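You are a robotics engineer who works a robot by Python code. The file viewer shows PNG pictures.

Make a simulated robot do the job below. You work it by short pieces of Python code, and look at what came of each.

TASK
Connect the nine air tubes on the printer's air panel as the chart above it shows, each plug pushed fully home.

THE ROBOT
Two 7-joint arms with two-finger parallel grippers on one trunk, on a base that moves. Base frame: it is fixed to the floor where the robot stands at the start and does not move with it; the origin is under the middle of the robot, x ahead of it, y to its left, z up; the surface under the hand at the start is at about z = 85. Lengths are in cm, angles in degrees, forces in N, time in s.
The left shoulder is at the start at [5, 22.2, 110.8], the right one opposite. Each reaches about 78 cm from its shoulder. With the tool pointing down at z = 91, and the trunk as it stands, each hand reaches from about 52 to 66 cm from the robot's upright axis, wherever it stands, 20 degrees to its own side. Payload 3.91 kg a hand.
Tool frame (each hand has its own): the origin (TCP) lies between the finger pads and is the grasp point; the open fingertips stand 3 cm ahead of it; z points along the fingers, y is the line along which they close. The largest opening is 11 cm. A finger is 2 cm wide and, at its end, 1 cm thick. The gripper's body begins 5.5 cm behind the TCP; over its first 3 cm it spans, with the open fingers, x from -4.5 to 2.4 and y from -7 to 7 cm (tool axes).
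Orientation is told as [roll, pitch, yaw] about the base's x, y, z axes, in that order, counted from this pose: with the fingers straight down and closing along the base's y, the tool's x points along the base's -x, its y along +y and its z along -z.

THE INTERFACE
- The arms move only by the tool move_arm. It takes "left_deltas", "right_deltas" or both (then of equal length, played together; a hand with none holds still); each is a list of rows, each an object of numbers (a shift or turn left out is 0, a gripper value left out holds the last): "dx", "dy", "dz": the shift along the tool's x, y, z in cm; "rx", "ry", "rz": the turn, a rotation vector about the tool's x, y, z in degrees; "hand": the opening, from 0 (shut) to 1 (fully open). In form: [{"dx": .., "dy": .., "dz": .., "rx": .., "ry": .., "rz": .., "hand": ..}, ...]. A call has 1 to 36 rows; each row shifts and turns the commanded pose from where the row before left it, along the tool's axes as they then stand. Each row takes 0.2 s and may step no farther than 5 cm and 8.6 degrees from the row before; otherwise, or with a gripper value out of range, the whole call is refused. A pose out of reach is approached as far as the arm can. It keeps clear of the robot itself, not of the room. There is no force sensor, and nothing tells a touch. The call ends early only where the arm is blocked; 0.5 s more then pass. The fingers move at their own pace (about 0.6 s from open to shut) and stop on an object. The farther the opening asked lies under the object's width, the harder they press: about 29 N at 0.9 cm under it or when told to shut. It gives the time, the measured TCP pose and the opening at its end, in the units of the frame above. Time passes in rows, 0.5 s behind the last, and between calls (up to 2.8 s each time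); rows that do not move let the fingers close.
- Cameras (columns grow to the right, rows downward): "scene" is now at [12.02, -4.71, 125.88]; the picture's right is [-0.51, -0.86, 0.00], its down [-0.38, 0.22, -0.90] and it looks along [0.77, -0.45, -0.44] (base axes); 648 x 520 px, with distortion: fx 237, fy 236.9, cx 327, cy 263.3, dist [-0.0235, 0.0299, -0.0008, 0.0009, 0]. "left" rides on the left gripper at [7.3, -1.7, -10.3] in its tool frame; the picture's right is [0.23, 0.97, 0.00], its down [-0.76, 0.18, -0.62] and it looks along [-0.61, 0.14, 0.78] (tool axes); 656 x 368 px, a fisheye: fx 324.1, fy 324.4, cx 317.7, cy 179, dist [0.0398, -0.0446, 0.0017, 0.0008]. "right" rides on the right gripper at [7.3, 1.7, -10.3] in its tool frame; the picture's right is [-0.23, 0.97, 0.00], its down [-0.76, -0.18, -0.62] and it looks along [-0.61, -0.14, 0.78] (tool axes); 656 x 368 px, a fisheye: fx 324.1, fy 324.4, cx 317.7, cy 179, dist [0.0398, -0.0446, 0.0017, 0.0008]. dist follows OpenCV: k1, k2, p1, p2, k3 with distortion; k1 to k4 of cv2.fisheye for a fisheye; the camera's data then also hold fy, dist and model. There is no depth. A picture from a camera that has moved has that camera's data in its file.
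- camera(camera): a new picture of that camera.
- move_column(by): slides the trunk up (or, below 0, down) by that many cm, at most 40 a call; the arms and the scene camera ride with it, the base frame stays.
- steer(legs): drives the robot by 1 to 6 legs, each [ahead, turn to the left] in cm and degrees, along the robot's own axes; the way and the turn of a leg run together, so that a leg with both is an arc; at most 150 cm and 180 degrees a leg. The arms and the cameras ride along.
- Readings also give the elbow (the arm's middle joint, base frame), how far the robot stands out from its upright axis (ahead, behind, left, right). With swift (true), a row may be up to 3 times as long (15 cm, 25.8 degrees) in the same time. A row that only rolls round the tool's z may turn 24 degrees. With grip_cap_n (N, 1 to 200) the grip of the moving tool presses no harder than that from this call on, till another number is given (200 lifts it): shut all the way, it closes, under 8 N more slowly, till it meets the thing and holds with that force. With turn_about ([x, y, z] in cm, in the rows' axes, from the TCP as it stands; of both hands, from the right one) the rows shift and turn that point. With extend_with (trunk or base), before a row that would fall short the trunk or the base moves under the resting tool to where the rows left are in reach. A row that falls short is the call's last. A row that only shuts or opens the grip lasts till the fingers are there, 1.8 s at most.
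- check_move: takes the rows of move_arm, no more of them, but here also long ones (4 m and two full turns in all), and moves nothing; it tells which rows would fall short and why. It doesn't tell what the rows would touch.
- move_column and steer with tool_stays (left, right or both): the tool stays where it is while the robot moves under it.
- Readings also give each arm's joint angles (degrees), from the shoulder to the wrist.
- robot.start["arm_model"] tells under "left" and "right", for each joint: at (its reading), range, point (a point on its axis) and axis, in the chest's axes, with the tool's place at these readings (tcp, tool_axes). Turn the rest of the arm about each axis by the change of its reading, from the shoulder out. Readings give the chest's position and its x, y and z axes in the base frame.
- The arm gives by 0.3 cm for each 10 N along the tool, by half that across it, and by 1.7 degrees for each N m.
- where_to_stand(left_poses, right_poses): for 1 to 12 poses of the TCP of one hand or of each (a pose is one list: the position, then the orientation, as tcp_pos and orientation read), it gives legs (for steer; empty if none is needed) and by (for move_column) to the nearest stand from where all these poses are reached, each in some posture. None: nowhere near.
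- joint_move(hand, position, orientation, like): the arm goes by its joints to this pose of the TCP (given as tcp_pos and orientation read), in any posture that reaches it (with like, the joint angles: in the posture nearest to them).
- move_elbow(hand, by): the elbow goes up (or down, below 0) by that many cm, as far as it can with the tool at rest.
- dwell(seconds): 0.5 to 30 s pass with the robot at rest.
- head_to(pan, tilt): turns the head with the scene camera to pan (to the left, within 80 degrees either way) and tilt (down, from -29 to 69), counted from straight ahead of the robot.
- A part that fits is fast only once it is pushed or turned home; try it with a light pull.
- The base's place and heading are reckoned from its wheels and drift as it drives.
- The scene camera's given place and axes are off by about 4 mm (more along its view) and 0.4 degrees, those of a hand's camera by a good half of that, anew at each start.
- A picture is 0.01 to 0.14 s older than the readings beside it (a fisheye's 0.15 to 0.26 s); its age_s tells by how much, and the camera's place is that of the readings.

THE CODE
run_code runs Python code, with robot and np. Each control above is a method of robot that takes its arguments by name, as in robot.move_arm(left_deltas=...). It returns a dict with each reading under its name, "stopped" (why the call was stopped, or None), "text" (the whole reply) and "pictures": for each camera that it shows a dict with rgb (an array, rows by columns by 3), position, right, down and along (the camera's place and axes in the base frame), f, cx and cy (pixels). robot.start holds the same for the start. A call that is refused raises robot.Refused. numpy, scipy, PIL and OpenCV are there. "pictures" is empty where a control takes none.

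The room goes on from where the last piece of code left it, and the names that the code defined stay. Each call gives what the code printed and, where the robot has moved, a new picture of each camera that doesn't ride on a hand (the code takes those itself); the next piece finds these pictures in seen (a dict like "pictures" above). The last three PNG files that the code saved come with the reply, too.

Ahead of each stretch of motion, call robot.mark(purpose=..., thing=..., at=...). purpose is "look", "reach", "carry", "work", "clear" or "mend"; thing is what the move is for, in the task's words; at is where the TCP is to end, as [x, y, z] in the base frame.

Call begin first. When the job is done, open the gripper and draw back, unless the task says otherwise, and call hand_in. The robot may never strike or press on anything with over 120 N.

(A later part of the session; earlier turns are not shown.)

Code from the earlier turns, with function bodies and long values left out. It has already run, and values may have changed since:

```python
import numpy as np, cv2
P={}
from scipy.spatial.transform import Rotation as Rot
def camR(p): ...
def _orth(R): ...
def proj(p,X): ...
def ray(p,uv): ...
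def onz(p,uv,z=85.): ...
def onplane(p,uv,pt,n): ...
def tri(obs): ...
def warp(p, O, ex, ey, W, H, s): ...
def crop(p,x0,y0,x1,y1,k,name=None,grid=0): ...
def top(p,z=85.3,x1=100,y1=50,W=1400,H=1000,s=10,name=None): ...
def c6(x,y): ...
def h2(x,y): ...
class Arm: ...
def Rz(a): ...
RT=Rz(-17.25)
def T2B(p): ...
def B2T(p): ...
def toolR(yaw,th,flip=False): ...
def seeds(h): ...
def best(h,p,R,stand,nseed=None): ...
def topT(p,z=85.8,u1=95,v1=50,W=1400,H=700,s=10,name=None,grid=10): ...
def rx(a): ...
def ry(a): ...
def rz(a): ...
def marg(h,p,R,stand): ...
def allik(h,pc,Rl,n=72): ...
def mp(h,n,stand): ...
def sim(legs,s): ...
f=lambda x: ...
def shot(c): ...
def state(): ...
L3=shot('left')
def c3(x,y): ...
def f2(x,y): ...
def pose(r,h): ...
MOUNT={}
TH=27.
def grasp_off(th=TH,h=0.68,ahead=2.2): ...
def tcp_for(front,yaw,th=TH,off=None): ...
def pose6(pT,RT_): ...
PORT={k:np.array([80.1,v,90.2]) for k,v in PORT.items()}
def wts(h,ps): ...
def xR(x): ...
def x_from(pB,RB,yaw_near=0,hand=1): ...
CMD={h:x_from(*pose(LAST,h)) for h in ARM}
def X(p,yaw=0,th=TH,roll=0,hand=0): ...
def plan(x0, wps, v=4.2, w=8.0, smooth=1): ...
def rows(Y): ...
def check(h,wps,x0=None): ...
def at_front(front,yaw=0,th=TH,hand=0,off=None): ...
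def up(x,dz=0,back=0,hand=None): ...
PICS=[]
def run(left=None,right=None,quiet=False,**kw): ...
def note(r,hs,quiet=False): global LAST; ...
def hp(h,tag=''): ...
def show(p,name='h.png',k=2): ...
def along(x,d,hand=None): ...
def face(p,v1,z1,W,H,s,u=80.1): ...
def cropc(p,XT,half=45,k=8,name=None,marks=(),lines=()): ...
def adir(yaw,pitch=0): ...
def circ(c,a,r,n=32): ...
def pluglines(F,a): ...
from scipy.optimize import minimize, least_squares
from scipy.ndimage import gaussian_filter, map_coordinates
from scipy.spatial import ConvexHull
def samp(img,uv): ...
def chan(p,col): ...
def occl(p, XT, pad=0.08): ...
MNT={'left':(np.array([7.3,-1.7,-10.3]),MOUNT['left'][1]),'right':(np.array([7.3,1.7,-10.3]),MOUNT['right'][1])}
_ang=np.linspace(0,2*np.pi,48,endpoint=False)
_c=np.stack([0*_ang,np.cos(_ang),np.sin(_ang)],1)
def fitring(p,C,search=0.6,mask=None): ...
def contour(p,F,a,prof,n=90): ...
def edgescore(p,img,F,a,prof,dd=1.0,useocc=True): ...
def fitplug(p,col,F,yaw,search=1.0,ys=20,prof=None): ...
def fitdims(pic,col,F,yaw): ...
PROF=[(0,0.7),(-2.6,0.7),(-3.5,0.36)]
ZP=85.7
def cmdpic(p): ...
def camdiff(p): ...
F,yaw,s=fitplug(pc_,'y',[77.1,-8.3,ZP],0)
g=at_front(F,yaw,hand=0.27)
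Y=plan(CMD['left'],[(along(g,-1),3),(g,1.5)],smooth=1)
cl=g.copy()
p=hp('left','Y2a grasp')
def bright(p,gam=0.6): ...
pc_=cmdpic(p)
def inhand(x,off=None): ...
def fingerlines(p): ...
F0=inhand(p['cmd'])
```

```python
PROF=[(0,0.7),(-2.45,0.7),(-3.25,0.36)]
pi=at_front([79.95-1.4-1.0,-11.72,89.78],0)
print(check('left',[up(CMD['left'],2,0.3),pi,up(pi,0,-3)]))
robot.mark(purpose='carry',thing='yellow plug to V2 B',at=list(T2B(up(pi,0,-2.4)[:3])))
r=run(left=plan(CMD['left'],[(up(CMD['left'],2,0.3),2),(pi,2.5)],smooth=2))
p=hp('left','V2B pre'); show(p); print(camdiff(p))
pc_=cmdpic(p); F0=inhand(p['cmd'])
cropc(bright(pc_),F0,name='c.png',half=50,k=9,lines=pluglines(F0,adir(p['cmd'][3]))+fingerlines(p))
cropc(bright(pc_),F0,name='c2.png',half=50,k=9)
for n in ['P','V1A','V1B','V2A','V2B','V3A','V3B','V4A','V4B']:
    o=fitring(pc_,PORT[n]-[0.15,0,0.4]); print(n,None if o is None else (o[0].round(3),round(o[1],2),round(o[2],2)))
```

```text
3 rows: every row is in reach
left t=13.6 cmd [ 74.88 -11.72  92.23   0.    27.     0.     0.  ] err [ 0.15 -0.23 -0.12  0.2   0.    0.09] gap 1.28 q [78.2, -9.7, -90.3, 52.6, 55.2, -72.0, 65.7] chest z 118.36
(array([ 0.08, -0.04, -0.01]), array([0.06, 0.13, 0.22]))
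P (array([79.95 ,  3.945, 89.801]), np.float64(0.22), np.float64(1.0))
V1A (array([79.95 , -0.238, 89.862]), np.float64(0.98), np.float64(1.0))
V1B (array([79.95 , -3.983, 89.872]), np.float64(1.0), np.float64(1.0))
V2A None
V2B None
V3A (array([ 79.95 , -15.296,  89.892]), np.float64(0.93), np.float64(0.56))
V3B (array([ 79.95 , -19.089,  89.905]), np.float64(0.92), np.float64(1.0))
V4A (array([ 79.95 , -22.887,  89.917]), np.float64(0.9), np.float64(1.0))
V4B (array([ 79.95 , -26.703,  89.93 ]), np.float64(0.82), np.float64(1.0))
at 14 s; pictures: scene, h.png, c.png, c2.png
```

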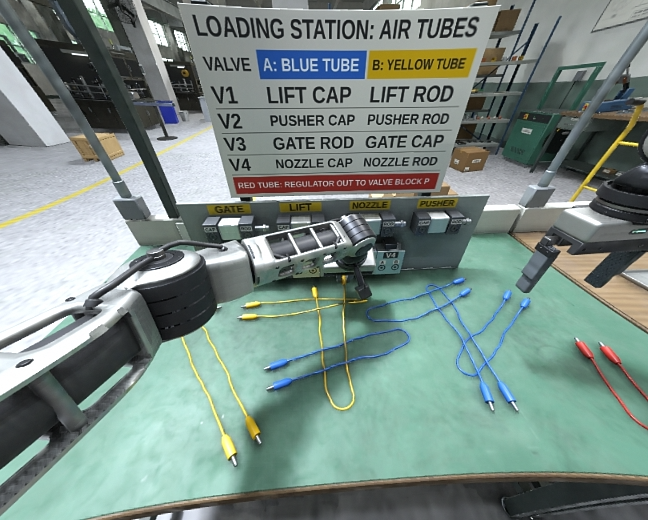

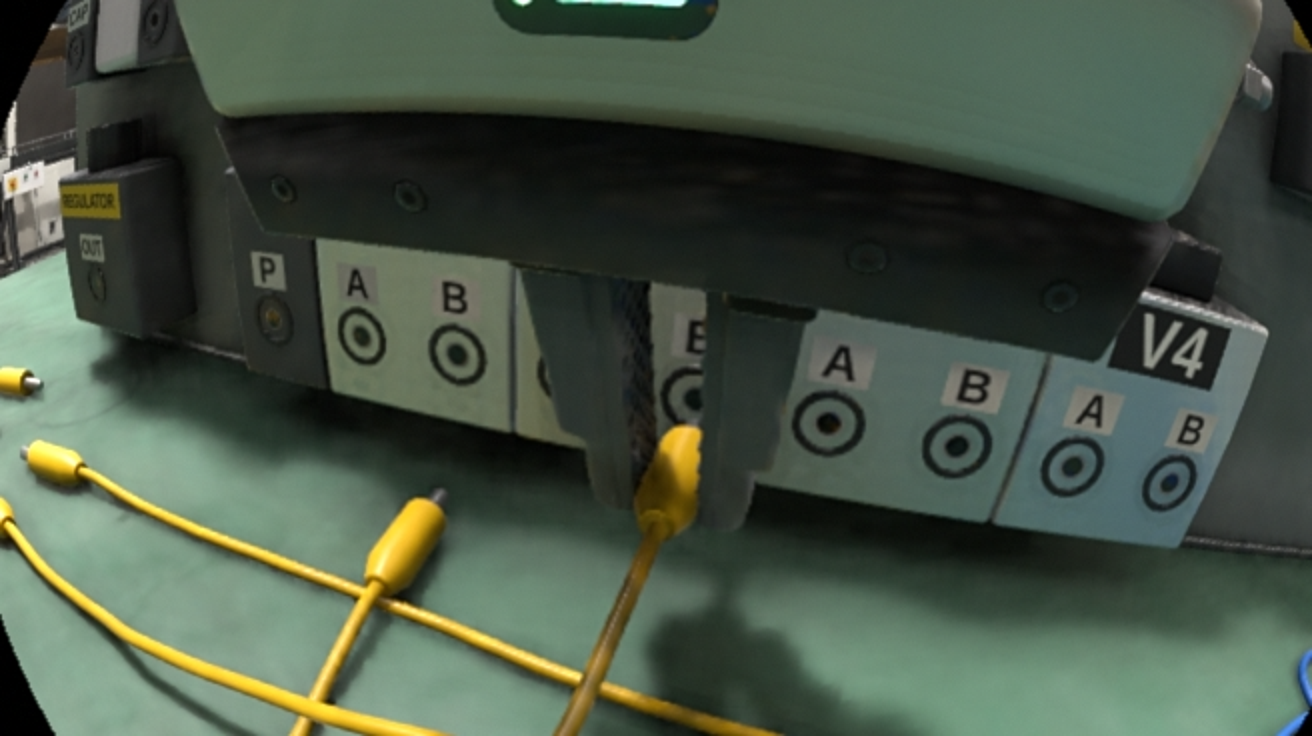

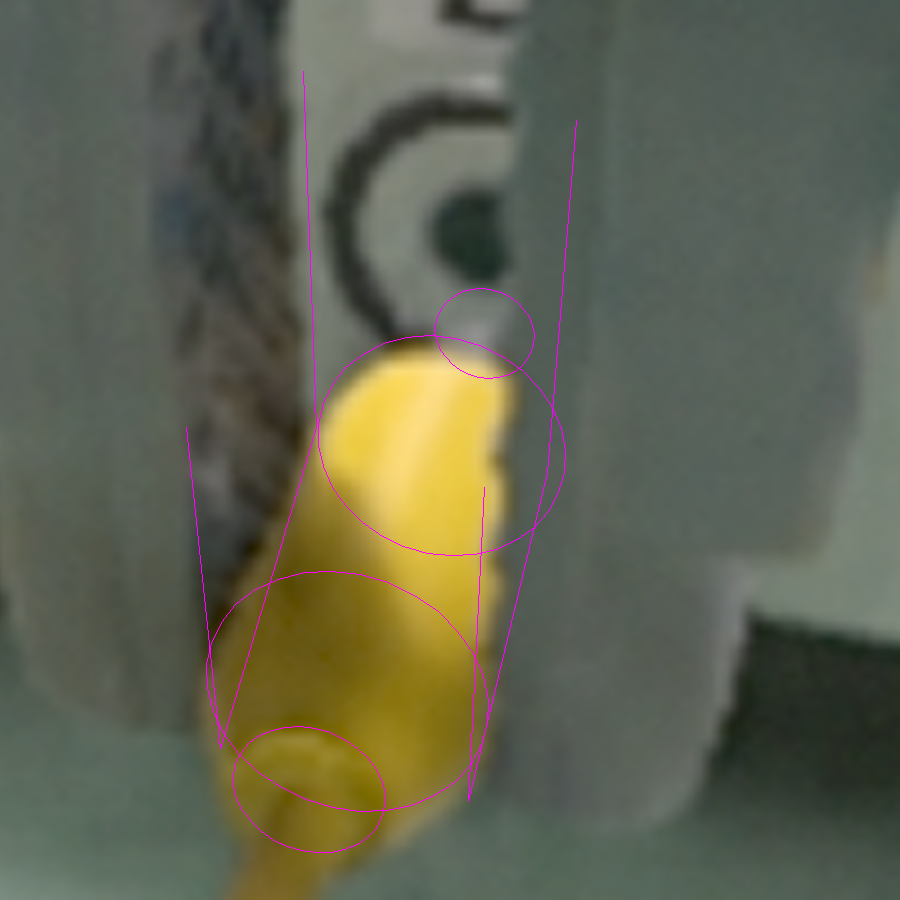

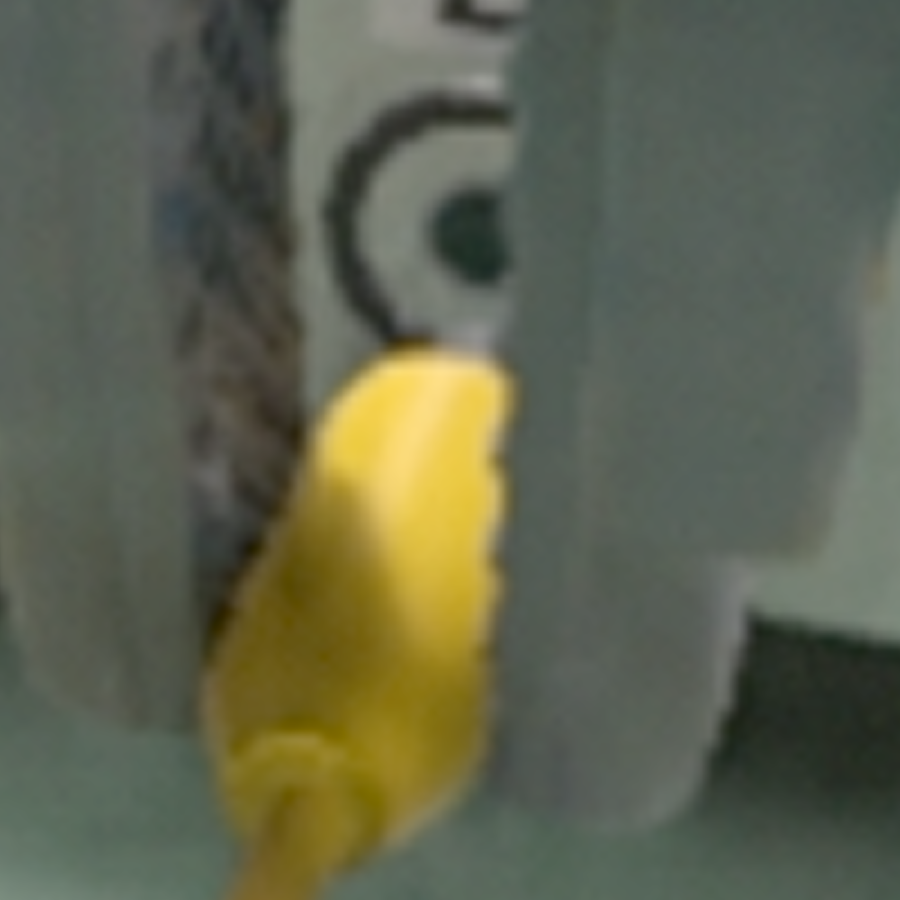

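```python
OFFV={'V1A':0,'V1B':-3.8,'V2A':-7.6,'V2B':-11.4,'V3A':-15.2,'V3B':-19.0,'V4A':-22.8,'V4B':-26.6,'P':4.25,'OUT':18.2}
def rowfit(p,target,guess,names,minsc=0.35,minvis=0.5,verbose=True):
    obs=[]
    for n in names:
        o=fitring(p,np.array(guess)+[0,OFFV[n]-OFFV[target],0])
        if o is not None and o[1]>minsc and o[2]>=minvis: obs.append((n,o[3],o[2]))
    def model(q): return np.array([q[:3]+(OFFV[n]-OFFV[target])*np.array([-q[3],1,q[4]]) for n,_,_ in obs])
    def res(q): return np.r_[((proj(p,T2B(model(q)))-np.array([o[1] for o in obs]))*np.array([o[2] for o in obs])[:,None]).ravel()/0.15,(q[0]-guess[0])/0.3,q[3]/0.01,q[4]/0.01]
    r=least_squares(res,np.r_[guess,0,0],loss='soft_l1'); 
    if verbose: print('rings',[o[0] for o in obs],'res px',(res(r.x)[:-3]*.15).round(2),'yaw %.2f slope %.2f'%tuple(np.degrees(r.x[3:])))
    return r.x[:3],np.degrees(r.x[3])
def nchan(p,col):
    a=p['rgb'].astype(float); i,j={'y':(0,2),'b':(2,0),'r':(0,1)}[col]
    return a[...,i]-a[...,j]
def heldfit(p,col,F0=None,free=(0,1,2,3),verbose=True):
    x=p['cmd']; F0=inhand(x) if F0 is None else F0; img=gaussian_filter(nchan(p,col),0.6)
    def unpack(z):
        q=np.zeros(4); q[list(free)]=z; a0=adir(x[3]); b0=np.cross([0,0,1],a0)
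        a=adir(x[3]+q[2]*20,q[3]*20); G=F0-1.7*a0+a0*q[0]+b0*q[1]; return G+1.7*a,a,q
    pts,nr,X3=contour(p,F0,adir(x[3]),PROF,120)
    ok=~occl(p,X3,0.12)
    rear=proj(p,T2B(F0+adir(x[3])*(PROF[-1][0]-0.35)))[0]; ok&=np.linalg.norm(pts-rear,axis=1)>8
    # keep the same 3D contour points (in plug axes) while fitting
    a0=adir(x[3]); B0=np.stack([a0,np.cross([0,0,1],a0),[0,0,1]],1); loc=(X3[ok]-F0)@B0; nr=nr[ok]
    def f(z):
        F,a,q=unpack(z); b=np.cross([0,0,1],a); b/=np.linalg.norm(b); B=np.stack([a,b,np.cross(a,b)],1)
        uv=proj(p,T2B(F+loc@B.T)); e=samp(img,uv-nr)-samp(img,uv+nr); e=np.sign(e)*(np.sqrt(np.abs(e)+4)-2); return -e.mean()
    n=len(free); best=None
    for s0 in (-.3,0,.3):
        z=np.zeros(n); z[0]=s0
        r=minimize(f,z,method='Nelder-Mead',options=dict(xatol=2e-3,fatol=1e-4,initial_simplex=z+np.vstack([np.zeros(n),np.eye(n)*.06])))
        if best is None or r.fun<best.fun: best=r
    F,a,q=unpack(best.x)
    if verbose: print('held: along %.2f side %.2f yaw %.1f pitch %.1f score %.2f n %d'%(q[0],q[1],q[2]*20,q[3]*20,-best.fun,ok.sum()))
    return F,a
VAL=['V1A','V1B','V2A','V2B','V3A','V3B','V4A','V4B']
Pp,py=rowfit(pc_,'V2B',[79.95,-11.55,89.88],VAL); print(Pp)
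for pp in PICS[:1]: print(rowfit(cmdpic(pp),'V2B',[79.95,-11.55,89.8],VAL))
for fr in [(0,1),(0,1,2),(0,1,3),(0,1,2,3)]:
    F,a=heldfit(pc_,'y',free=fr); print(F.round(3),(F+1.4*a).round(3))
    heldfit(cmdpic(PICS[1]),'y',free=fr)
F,a=heldfit(pc_,'y',free=(0,1))
cropc(bright(pc_),F0,name='c.png',half=50,k=9,lines=pluglines(F,a)+[circ(Pp,adir(0),rr) for rr in (.37,1.02)])
```

```text
rings ['V1A', 'V1B', 'V3A', 'V3B', 'V4A', 'V4B'] res px [ 0.02 -0.01 -0.01 -0.01 -0.07  0.03  0.05  0.05 -0.03 -0.    0.02 -0.05] yaw -0.36 slope -0.32
[ 80.04346696 -11.50184645  89.84186049]
rings ['V2A', 'V3A', 'V3B', 'V4A', 'V4B'] res px [ 0.02 -0.08 -0.02  0.08 -0.01  0.1  -0.02 -0.03  0.03 -0.08] yaw -0.01 slope -0.32
(array([ 79.99821763, -11.55424622,  89.76348485]), np.float64(-0.01268636984956469))
held: along -0.19 side -0.02 yaw 0.0 pitch 0.0 score 5.13 n 34
[ 77.357 -11.741  89.78 ] [ 78.757 -11.741  89.78 ]
held: along -0.19 side -0.02 yaw 0.0 pitch 0.0 score 5.38 n 34
held: along -0.16 side -0.03 yaw -1.7 pitch 0.0 score 5.22 n 34
[ 77.387 -11.802  89.78 ] [ 78.786 -11.842  89.78 ]
held: along -0.17 side -0.03 yaw -1.2 pitch 0.0 score 5.47 n 34
held: along -0.18 side -0.02 yaw 0.0 pitch -1.6 score 5.21 n 34
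[ 77.366 -11.736  89.731] [ 78.766 -11.736  89.691]
held: along -0.19 side -0.02 yaw 0.0 pitch -0.9 score 5.40 n 34
held: along -0.17 side -0.02 yaw -0.9 pitch -1.0 score 5.24 n 34
[ 77.381 -11.769  89.751] [ 78.781 -11.792  89.727]
held: along -0.16 side -0.03 yaw -1.7 pitch 0.4 score 5.47 n 34
held: along -0.19 side -0.02 yaw 0.0 pitch 0.0 score 5.13 n 34
at 14 s; pictures: c.png
```

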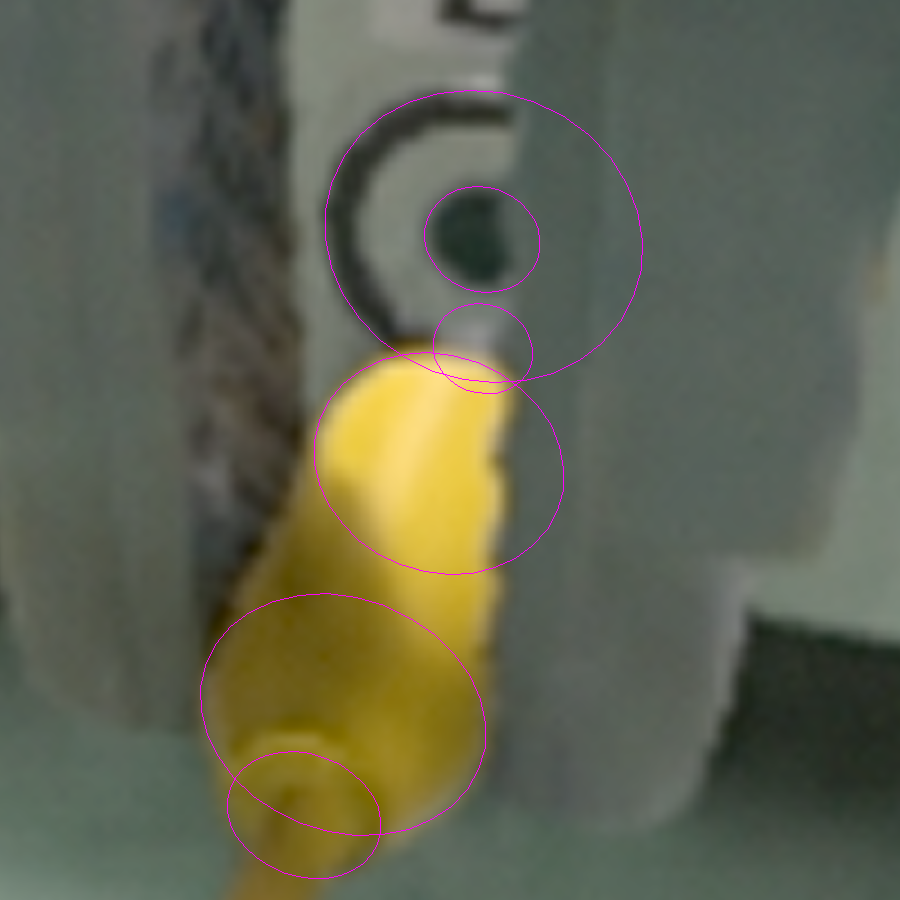

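```python
PW={n:np.array([80.0,-11.5+OFFV[n]-OFFV['V2B'],89.85]) for n in OFFV}
def moved(p,dT,rv):
    q=dict(p); R=Rot.from_rotvec(T2B(rv),degrees=True).as_matrix(); q['position']=p['position']+T2B(dT)
    q['right'],q['down'],q['along']=(R@_orth(camR(p))).T; return q
def register(p,names,minsc=.35,pri=(0.3,0.3),rv0=(0,0,0),verbose=True):
    obs=[]
    for n in names:
        o=fitring(p,PW[n])
        if o is not None and o[1]>(minsc if n[0]=='V' else 0.12) and o[2]>=.5: obs.append((n,o[3],o[2]*(1 if n[0]=='V' else .4)))
    Xs=T2B(np.array([PW[o[0]] for o in obs])); U=np.array([o[1] for o in obs]); w=np.array([o[2] for o in obs])[:,None]
    def res(q): return np.r_[((proj(moved(p,q[:3],q[3:]),Xs)-U)*w).ravel()/0.1,q[:3]/pri[0],(q[3:]-rv0)/np.array([pri[1],0.05,pri[1]])]
    r=least_squares(res,np.zeros(6),loss='soft_l1')
    if verbose: print([o[0] for o in obs],r.x.round(3),np.abs(proj(moved(p,r.x[:3],r.x[3:]),Xs)-U).max().round(2))
    return moved(p,r.x[:3],r.x[3:]),r.x
# P and OUT offsets from the two good pictures
for k in (0,2):
    q,_=register(cmdpic(PICS[k]),VAL)
    for n in ('P','OUT'): print(n,fitring(q,PW[n])[0].round(3))
PW['P'][1]=4.1; PW['OUT'][1]=18.1
REG=[register(cmdpic(pp),VAL+['OUT'],rv0=(0.3,0,0))[0] for pp in PICS]
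def fitfront(p,col,F,yaw,z):
    F=np.array(F,float); img=gaussian_filter(chan(p,col),0.7)
    r0=ray(p,proj(p,T2B(F)))[0]@RT; F=F+r0*(z-F[2])/r0[2]
    pts,nr,X3=contour(p,F,adir(yaw),PROF,120); ok=~occl(p,X3,0.15)
    rear=proj(p,T2B(F+adir(yaw)*(PROF[-1][0]-0.35)))[0]; ok&=np.linalg.norm(pts-rear,axis=1)>7
    a0=adir(yaw); loc=(X3[ok]-F)@np.stack([a0,np.cross([0,0,1],a0),[0,0,1]],1); nr=nr[ok]
    def f(q):
        a=adir(yaw+q[2]*20); B=np.stack([a,np.cross([0,0,1],a),[0,0,1]],1); uv=proj(p,T2B(F+[q[0],q[1],0]+loc@B.T))
        e=samp(img,uv-nr)-samp(img,uv+nr); return -(np.sign(e)*(np.sqrt(np.abs(e)+4)-2)).mean()
    q=minimize(f,np.zeros(3),method='Nelder-Mead',options=dict(xatol=2e-3,fatol=1e-4,initial_simplex=np.vstack([np.zeros(3),np.eye(3)*.1]))).x
    return F+[q[0],q[1],0],yaw+q[2]*20
for nm,F,y,ks in (('Y2b',[76.9,-4.2,85.7],7,(0,1,2)),('Y2a',[76.8,-8.15,85.7],2,(0,1)),('Y4b',[72,13.2,85.7],103,(0,1,2))):
    for k in ks:
        F1,y1,s=fitplug(REG[k],'y',F,y,search=.4,ys=0) if not(nm=='Y2a' and k==1) else (np.array(F)-[.15,0,0],2,0)
        print(nm,k,[ (np.round(o[0],2).tolist(),round(o[1],1)) for o in [fitfront(REG[k],'y',F1,y1,z) for z in (85.3,85.7)]])
```

```text
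['V2A', 'V3A', 'V3B', 'V4A', 'V4B'] [-0.003 -0.001  0.094  0.319 -0.001  0.021] 0.11
P [80.     4.203 89.823]
OUT [80.    18.391 89.838]
['V1A', 'V1B', 'V3A', 'V3B', 'V4A', 'V4B'] [-0.032 -0.134 -0.001  0.315  0.     0.333] 0.17
P [80.     4.152 89.803]
OUT [80.    18.252 89.891]
['V2A', 'V3A', 'V3B', 'V4A', 'V4B', 'OUT'] [ 0.05   0.08   0.072  0.228 -0.001 -0.193] 0.24
['V4A', 'V4B', 'OUT'] [ 0.051 -0.03   0.099  0.362 -0.001 -0.237] 0.01
['V1A', 'V1B', 'V3A', 'V3B', 'V4A', 'V4B', 'OUT'] [-0.033 -0.109 -0.001  0.283  0.     0.278] 0.64
Y2b 0 [([77.51, -3.88, 85.3], np.float64(6.5)), ([77.02, -4.06, 85.7], np.float64(7.1))]
Y2b 1 [([77.59, -3.76, 85.3], np.float64(6.8)), ([77.09, -4.1, 85.7], np.float64(5.8))]
Y2b 2 [([77.5, -3.8, 85.3], np.float64(4.6)), ([77.07, -4.1, 85.7], np.float64(5.4))]
Y2a 0 [([77.38, -8.0, 85.3], np.float64(1.0)), ([76.89, -8.05, 85.7], np.float64(1.4))]
Y2a 1 [([77.36, -7.95, 85.3], np.float64(3.5)), ([76.85, -8.16, 85.7], np.float64(1.6))]
Y4b 0 [([72.08, 13.81, 85.3], np.float64(105.7)), ([71.77, 13.07, 85.7], np.float64(104.2))]
Y4b 1 [([72.16, 14.22, 85.3], np.float64(107.0)), ([71.78, 13.08, 85.7], np.float64(104.2))]
Y4b 2 [([72.45, 14.01, 85.3], np.float64(102.1)), ([72.18, 13.13, 85.7], np.float64(100.7))]
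at 14 s; pictures: none, as the robot has not moved
```

```python
OFF={'left':None,'right':None}
x=CMD['left'].copy(); x[:3]+=[0.85,0.25,0.16]
robot.mark(purpose='work',thing='push yellow plug into V2 B',at=list(T2B(x[:3]+[1.7,0,0])))
r=run(left=plan(CMD['left'],[(x,0.6)],smooth=1))
p=hp('left','V2B mouth'); print(camdiff(p)); pc_=cmdpic(p)
Pp,py=rowfit(pc_,'V2B',Pp,VAL); print(Pp)
F,a=heldfit(pc_,'y',F0=inhand(p['cmd'])-[0,0,.1],free=(0,1)); print(F,Pp-F)
cropc(bright(pc_),F,name='c.png',half=40,k=10,lines=pluglines(F,a)+[circ(Pp,adir(0),rr) for rr in (.35,1.02)])
cropc(bright(pc_),F,name='c2.png',half=40,k=10)
```

```text
left t=14.8 cmd [ 75.73 -11.47  92.39   0.    27.     0.     0.  ] err [ 0.11 -0.12  0.16  0.34  0.1   0.18] gap 1.27 q [78.5, -10.4, -89.7, 49.9, 55.6, -71.3, 63.7] chest z 118.36
(array([ 0.14, -0.1 ,  0.15]), array([0.09, 0.01, 0.17]))
rings ['V1A', 'V1B', 'V3A', 'V3B', 'V4A', 'V4B'] res px [-0.   -0.14  0.02  0.09  0.02  0.03 -0.13  0.12  0.07 -0.07  0.01 -0.05] yaw -0.32 slope -0.30
[ 80.16498406 -11.44614454  89.71142589]
held: along -0.03 side 0.01 yaw 0.0 pitch 0.0 score 5.07 n 37
[ 78.3687693  -11.46289322  89.84      ] [ 1.79621475  0.01674868 -0.12857411]
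at 15 s; pictures: scene, c.png, c2.png
```

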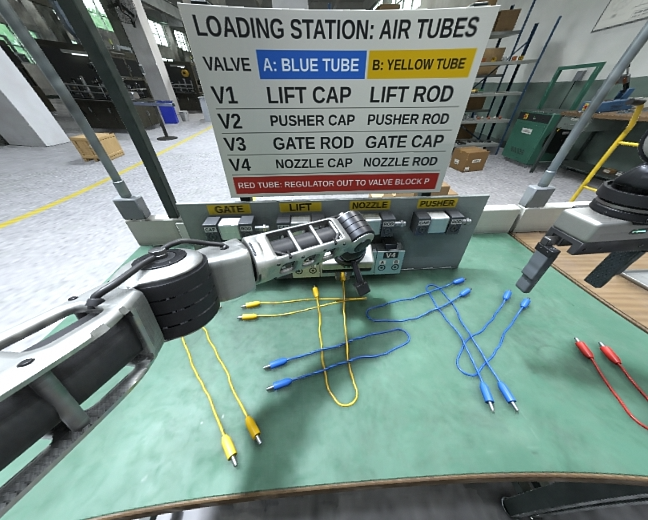

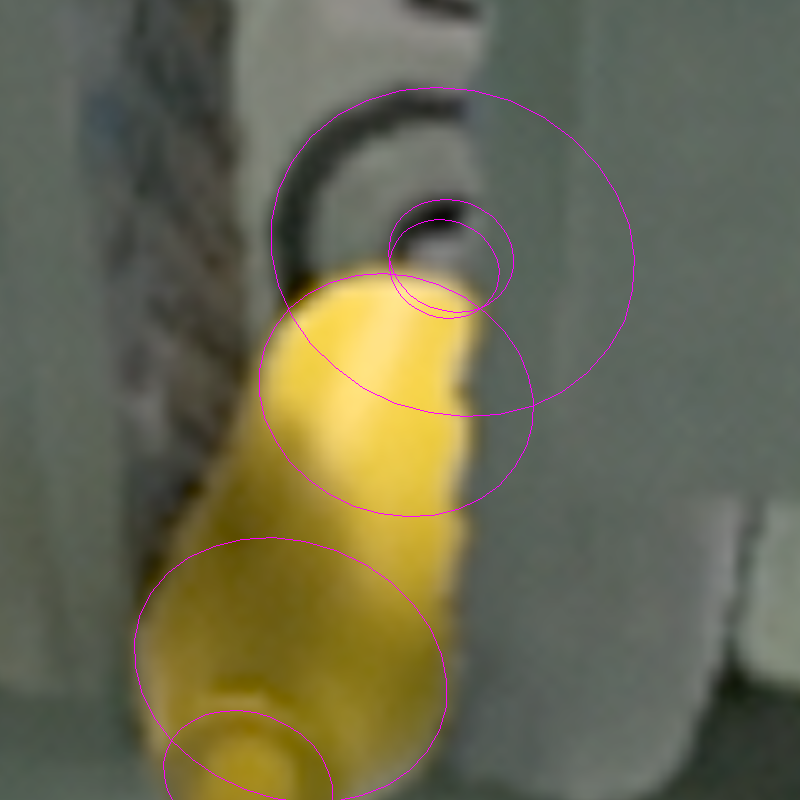

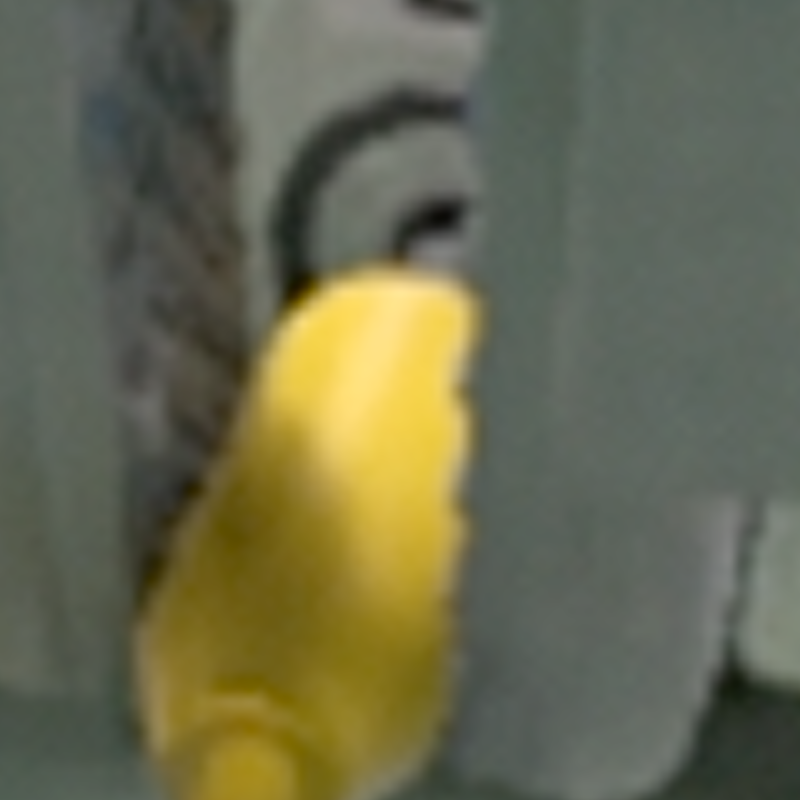

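```python
x1=CMD['left'].copy(); x1[:3]+=[0.3,0.01,-0.08]
x2=x1.copy(); x2[0]+=1.7
r=run(left=plan(CMD['left'],[(x1,0.4),(x2,0.5)],smooth=1))
p=hp('left','V2B in'); print(camdiff(p)); pc_=cmdpic(p)
Pp,py=rowfit(pc_,'V2B',Pp,VAL); print(Pp)
F,a=heldfit(pc_,'y',F0=inhand(p['cmd'])-[0,0,.1],free=(0,1)); print(F,Pp-F)
cropc(bright(pc_),F,name='c.png',half=50,k=8,lines=pluglines(F,a)+[circ(Pp,adir(0),rr) for rr in (.35,1.02)])
cropc(bright(pc_),F,name='c2.png',half=50,k=8); show(p)
```

```text
left t=16.5 cmd [ 77.73 -11.46  92.31   0.    27.     0.     0.  ] err [-0.34 -0.18  0.19  0.29 -0.5   0.09] gap 1.25 q [78.4, -13.9, -88.4, 40.9, 56.9, -69.3, 58.1] chest z 118.27
(array([-0.32, -0.37,  0.25]), array([0.18, 0.57, 0.23]))
rings ['V1A', 'V1B', 'V2A', 'V3A', 'V3B', 'V4A', 'V4B'] res px [-0.01  0.08 -0.02 -0.15  0.28 -0.09 -0.1   0.08  0.04  0.14 -0.02 -0.1   0.02 -0.02] yaw -0.35 slope -0.30
[ 80.55905085 -11.4401289   89.6177404 ]
held: along -0.05 side 0.01 yaw 0.0 pitch 0.0 score 3.75 n 36
[ 80.35271539 -11.44910239  89.76      ] [ 0.20633547  0.00897349 -0.1422596 ]
at 17 s; pictures: scene, c.png, c2.png, h.png
```

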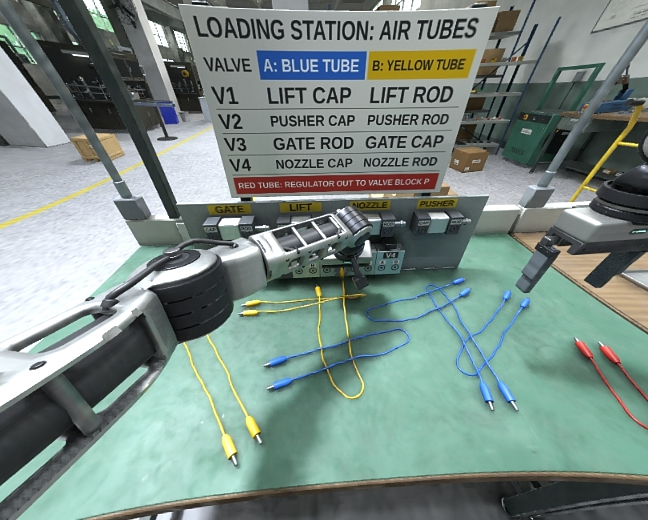

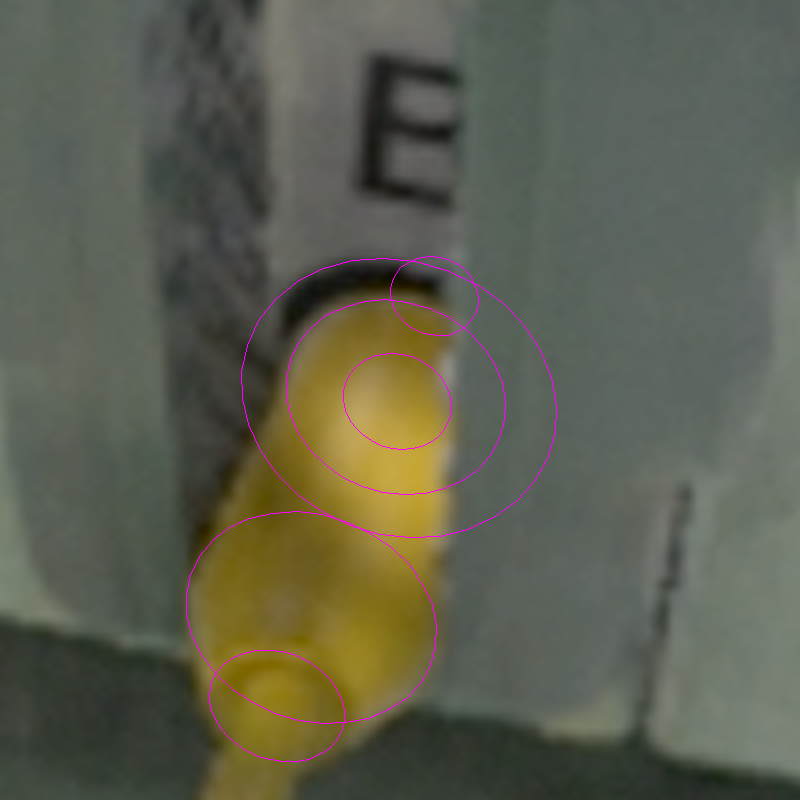

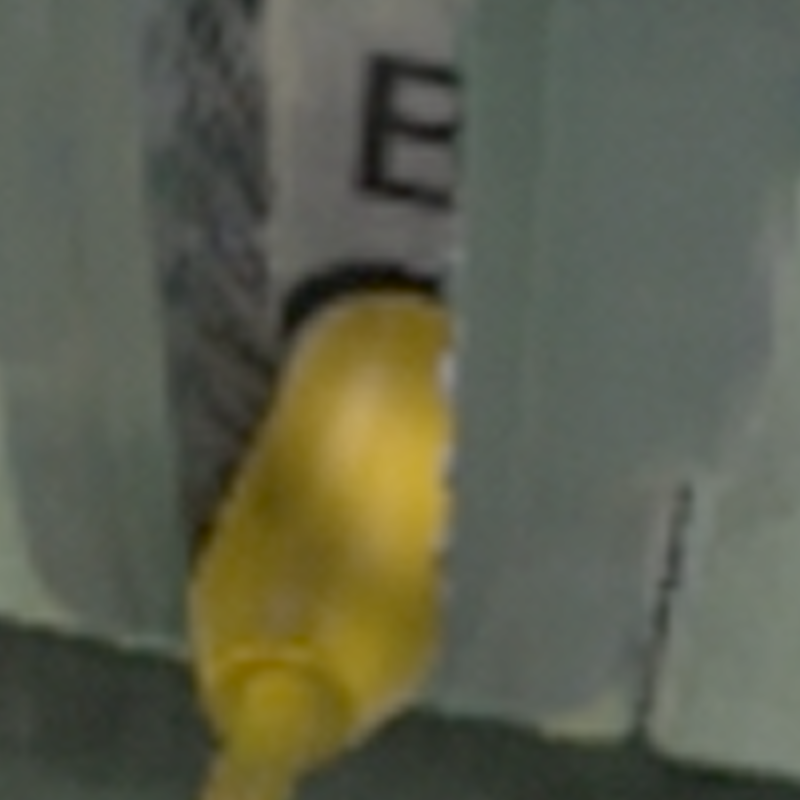

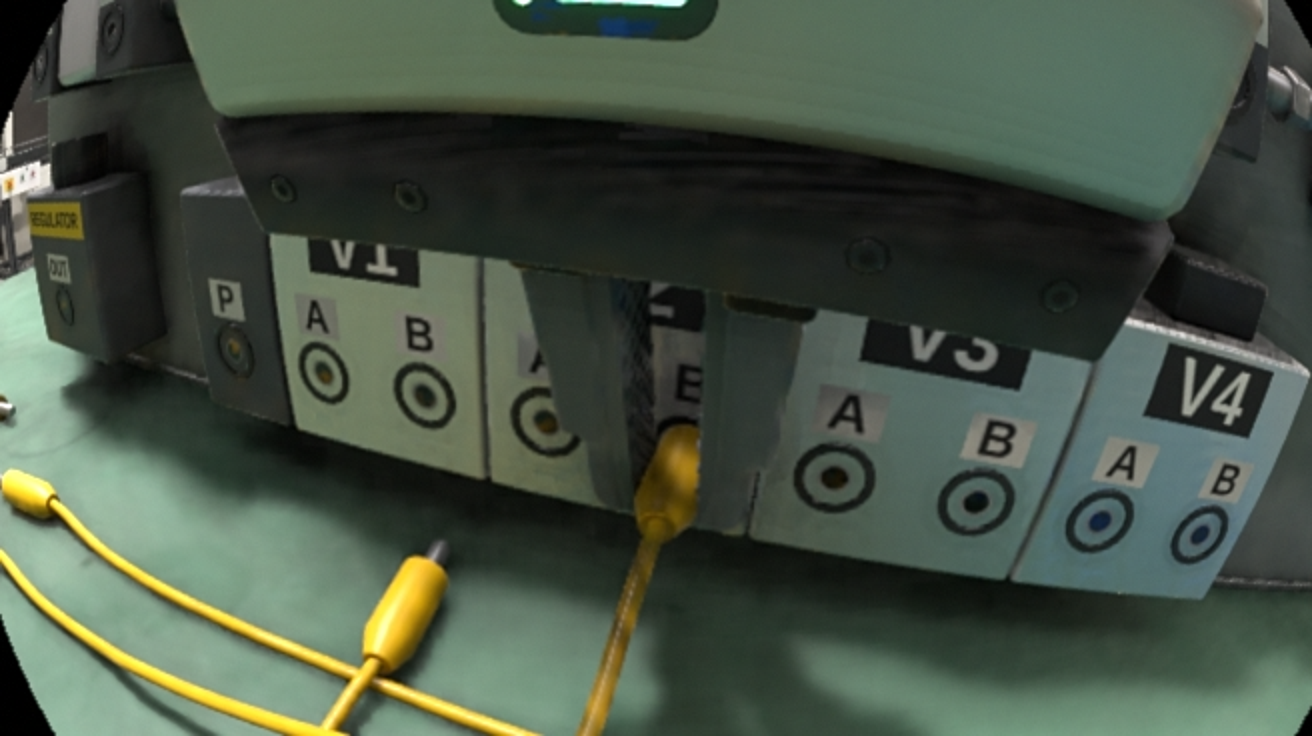

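```python
x3=CMD['left'].copy(); x3[0]-=0.75
r=run(left=plan(CMD['left'],[(x3,0.5)],smooth=0))
p=hp('left','V2B pull'); print(camdiff(p)); pc_=cmdpic(p)
Pp,py=rowfit(pc_,'V2B',Pp-[.6,0,0],VAL); print(Pp)
F,a=heldfit(pc_,'y',F0=inhand(p['cmd'])-[0,0,.1],free=(0,1)); print(F,Pp-F)
cropc(bright(pc_),F,name='c.png',half=50,k=8,lines=pluglines(F,a)+[circ(Pp,adir(0),rr) for rr in (.35,1.02)])
Sx=shot('scene'); topT(Sx,name='t.png',u1=82,v1=30,W=1500,H=675,s=15,grid=5)
```

```text
left t=18.0 cmd [ 76.98 -11.46  92.31   0.    27.     0.     0.  ] err [ 0.34 -0.1   0.16 -0.14  0.7  -0.18] gap 1.25 q [78.3, -12.1, -88.8, 44.6, 55.6, -69.1, 60.2] chest z 118.3
(array([0.26, 0.02, 0.03]), array([-0.15, -0.52, -0.12]))
rings ['V1A', 'V1B', 'V2A', 'V3A', 'V3B', 'V4A', 'V4B'] res px [ 0.01 -0.01  0.06 -0.05 -0.25  0.01 -0.05  0.04  0.12  0.12 -0.05 -0.    0.   -0.12] yaw -0.26 slope -0.26
[ 79.80371018 -11.44289298  89.62202612]
held: along -0.04 side 0.01 yaw 0.0 pitch 0.0 score 3.88 n 36
[ 79.60680563 -11.44988057  89.76      ] [ 0.19690455  0.00698759 -0.13797388]
at 18 s; pictures: scene, c.png, t.png
```

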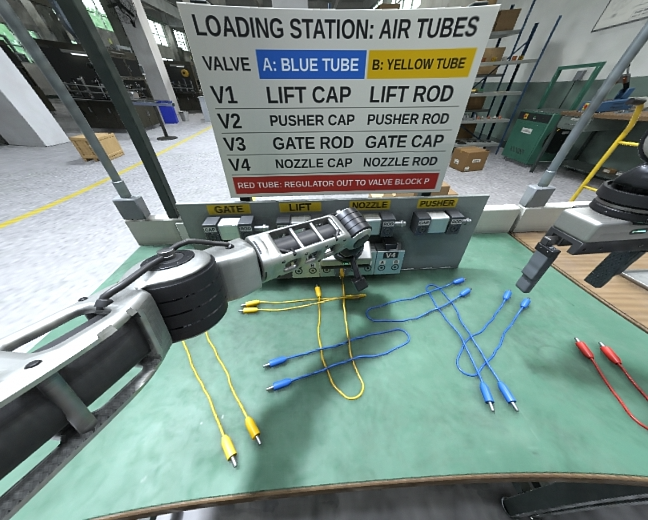

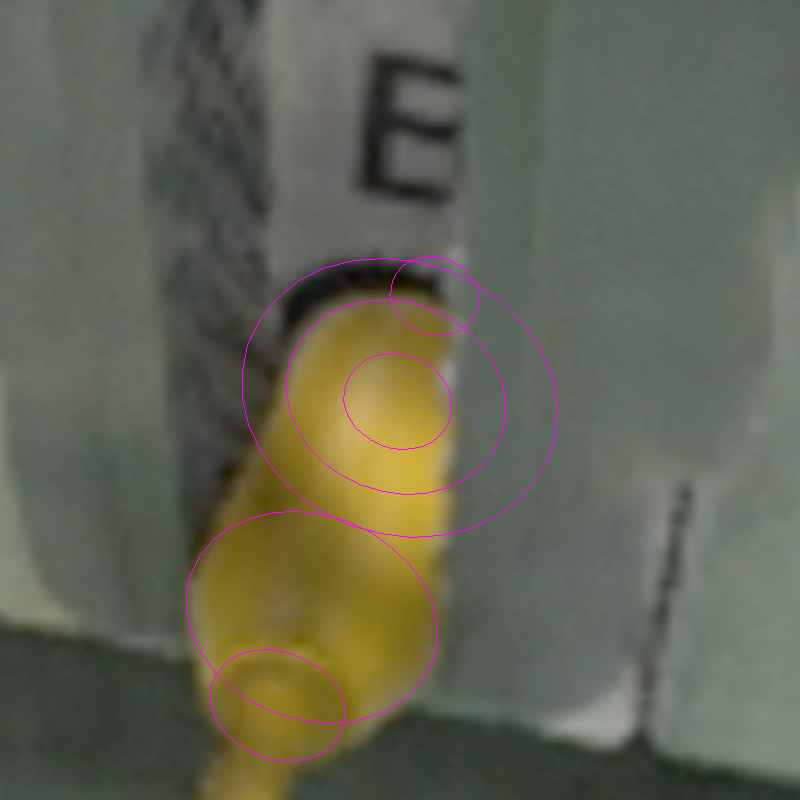

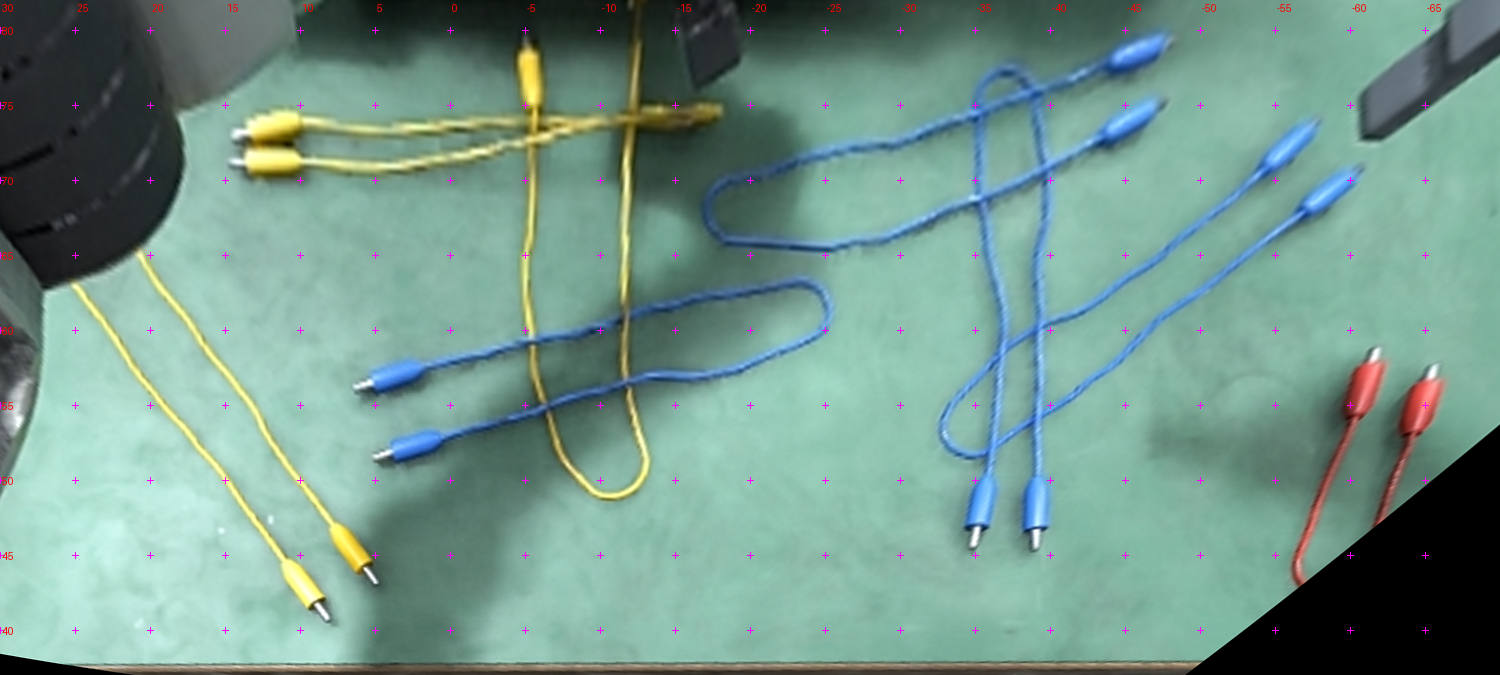

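```python
x=CMD['left'].copy(); x[0]+=0.2; x[6]=0.23
park=X([63,25,104],-45,TH,0,0.27)
wps=[(along(x,-4),2.5),up(along(x,-4),5,5),park]
print(check('left',[x]+wps))
robot.mark(purpose='clear',thing='yellow plug in V2 B',at=list(T2B(park[:3])))
Y=np.vstack([CMD['left'],x,plan(x,wps,smooth=2)])
r=run(left=Y)
Sx=shot('scene'); topT(Sx,name='t.png',u1=82,v1=30,W=1500,H=675,s=15,grid=5)
crop(Sx,215,235,485,425,6,'c.png')
pr=hp('right','wait'); crop(pr,340,20,560,220,5,'c2.png')
```

```text
13 rows: every row is in reach
left t=22.0 cmd [ 63.    25.   104.   -45.    27.     0.     0.27] err [ 0.13  0.04  0.23 -0.16  0.2   0.18] gap 2.94 q [85.4, 70.8, -78.1, 107.8, 95.9, -70.9, -11.2] chest z 117.78
at 22 s; pictures: scene, t.png, c.png, c2.png
```

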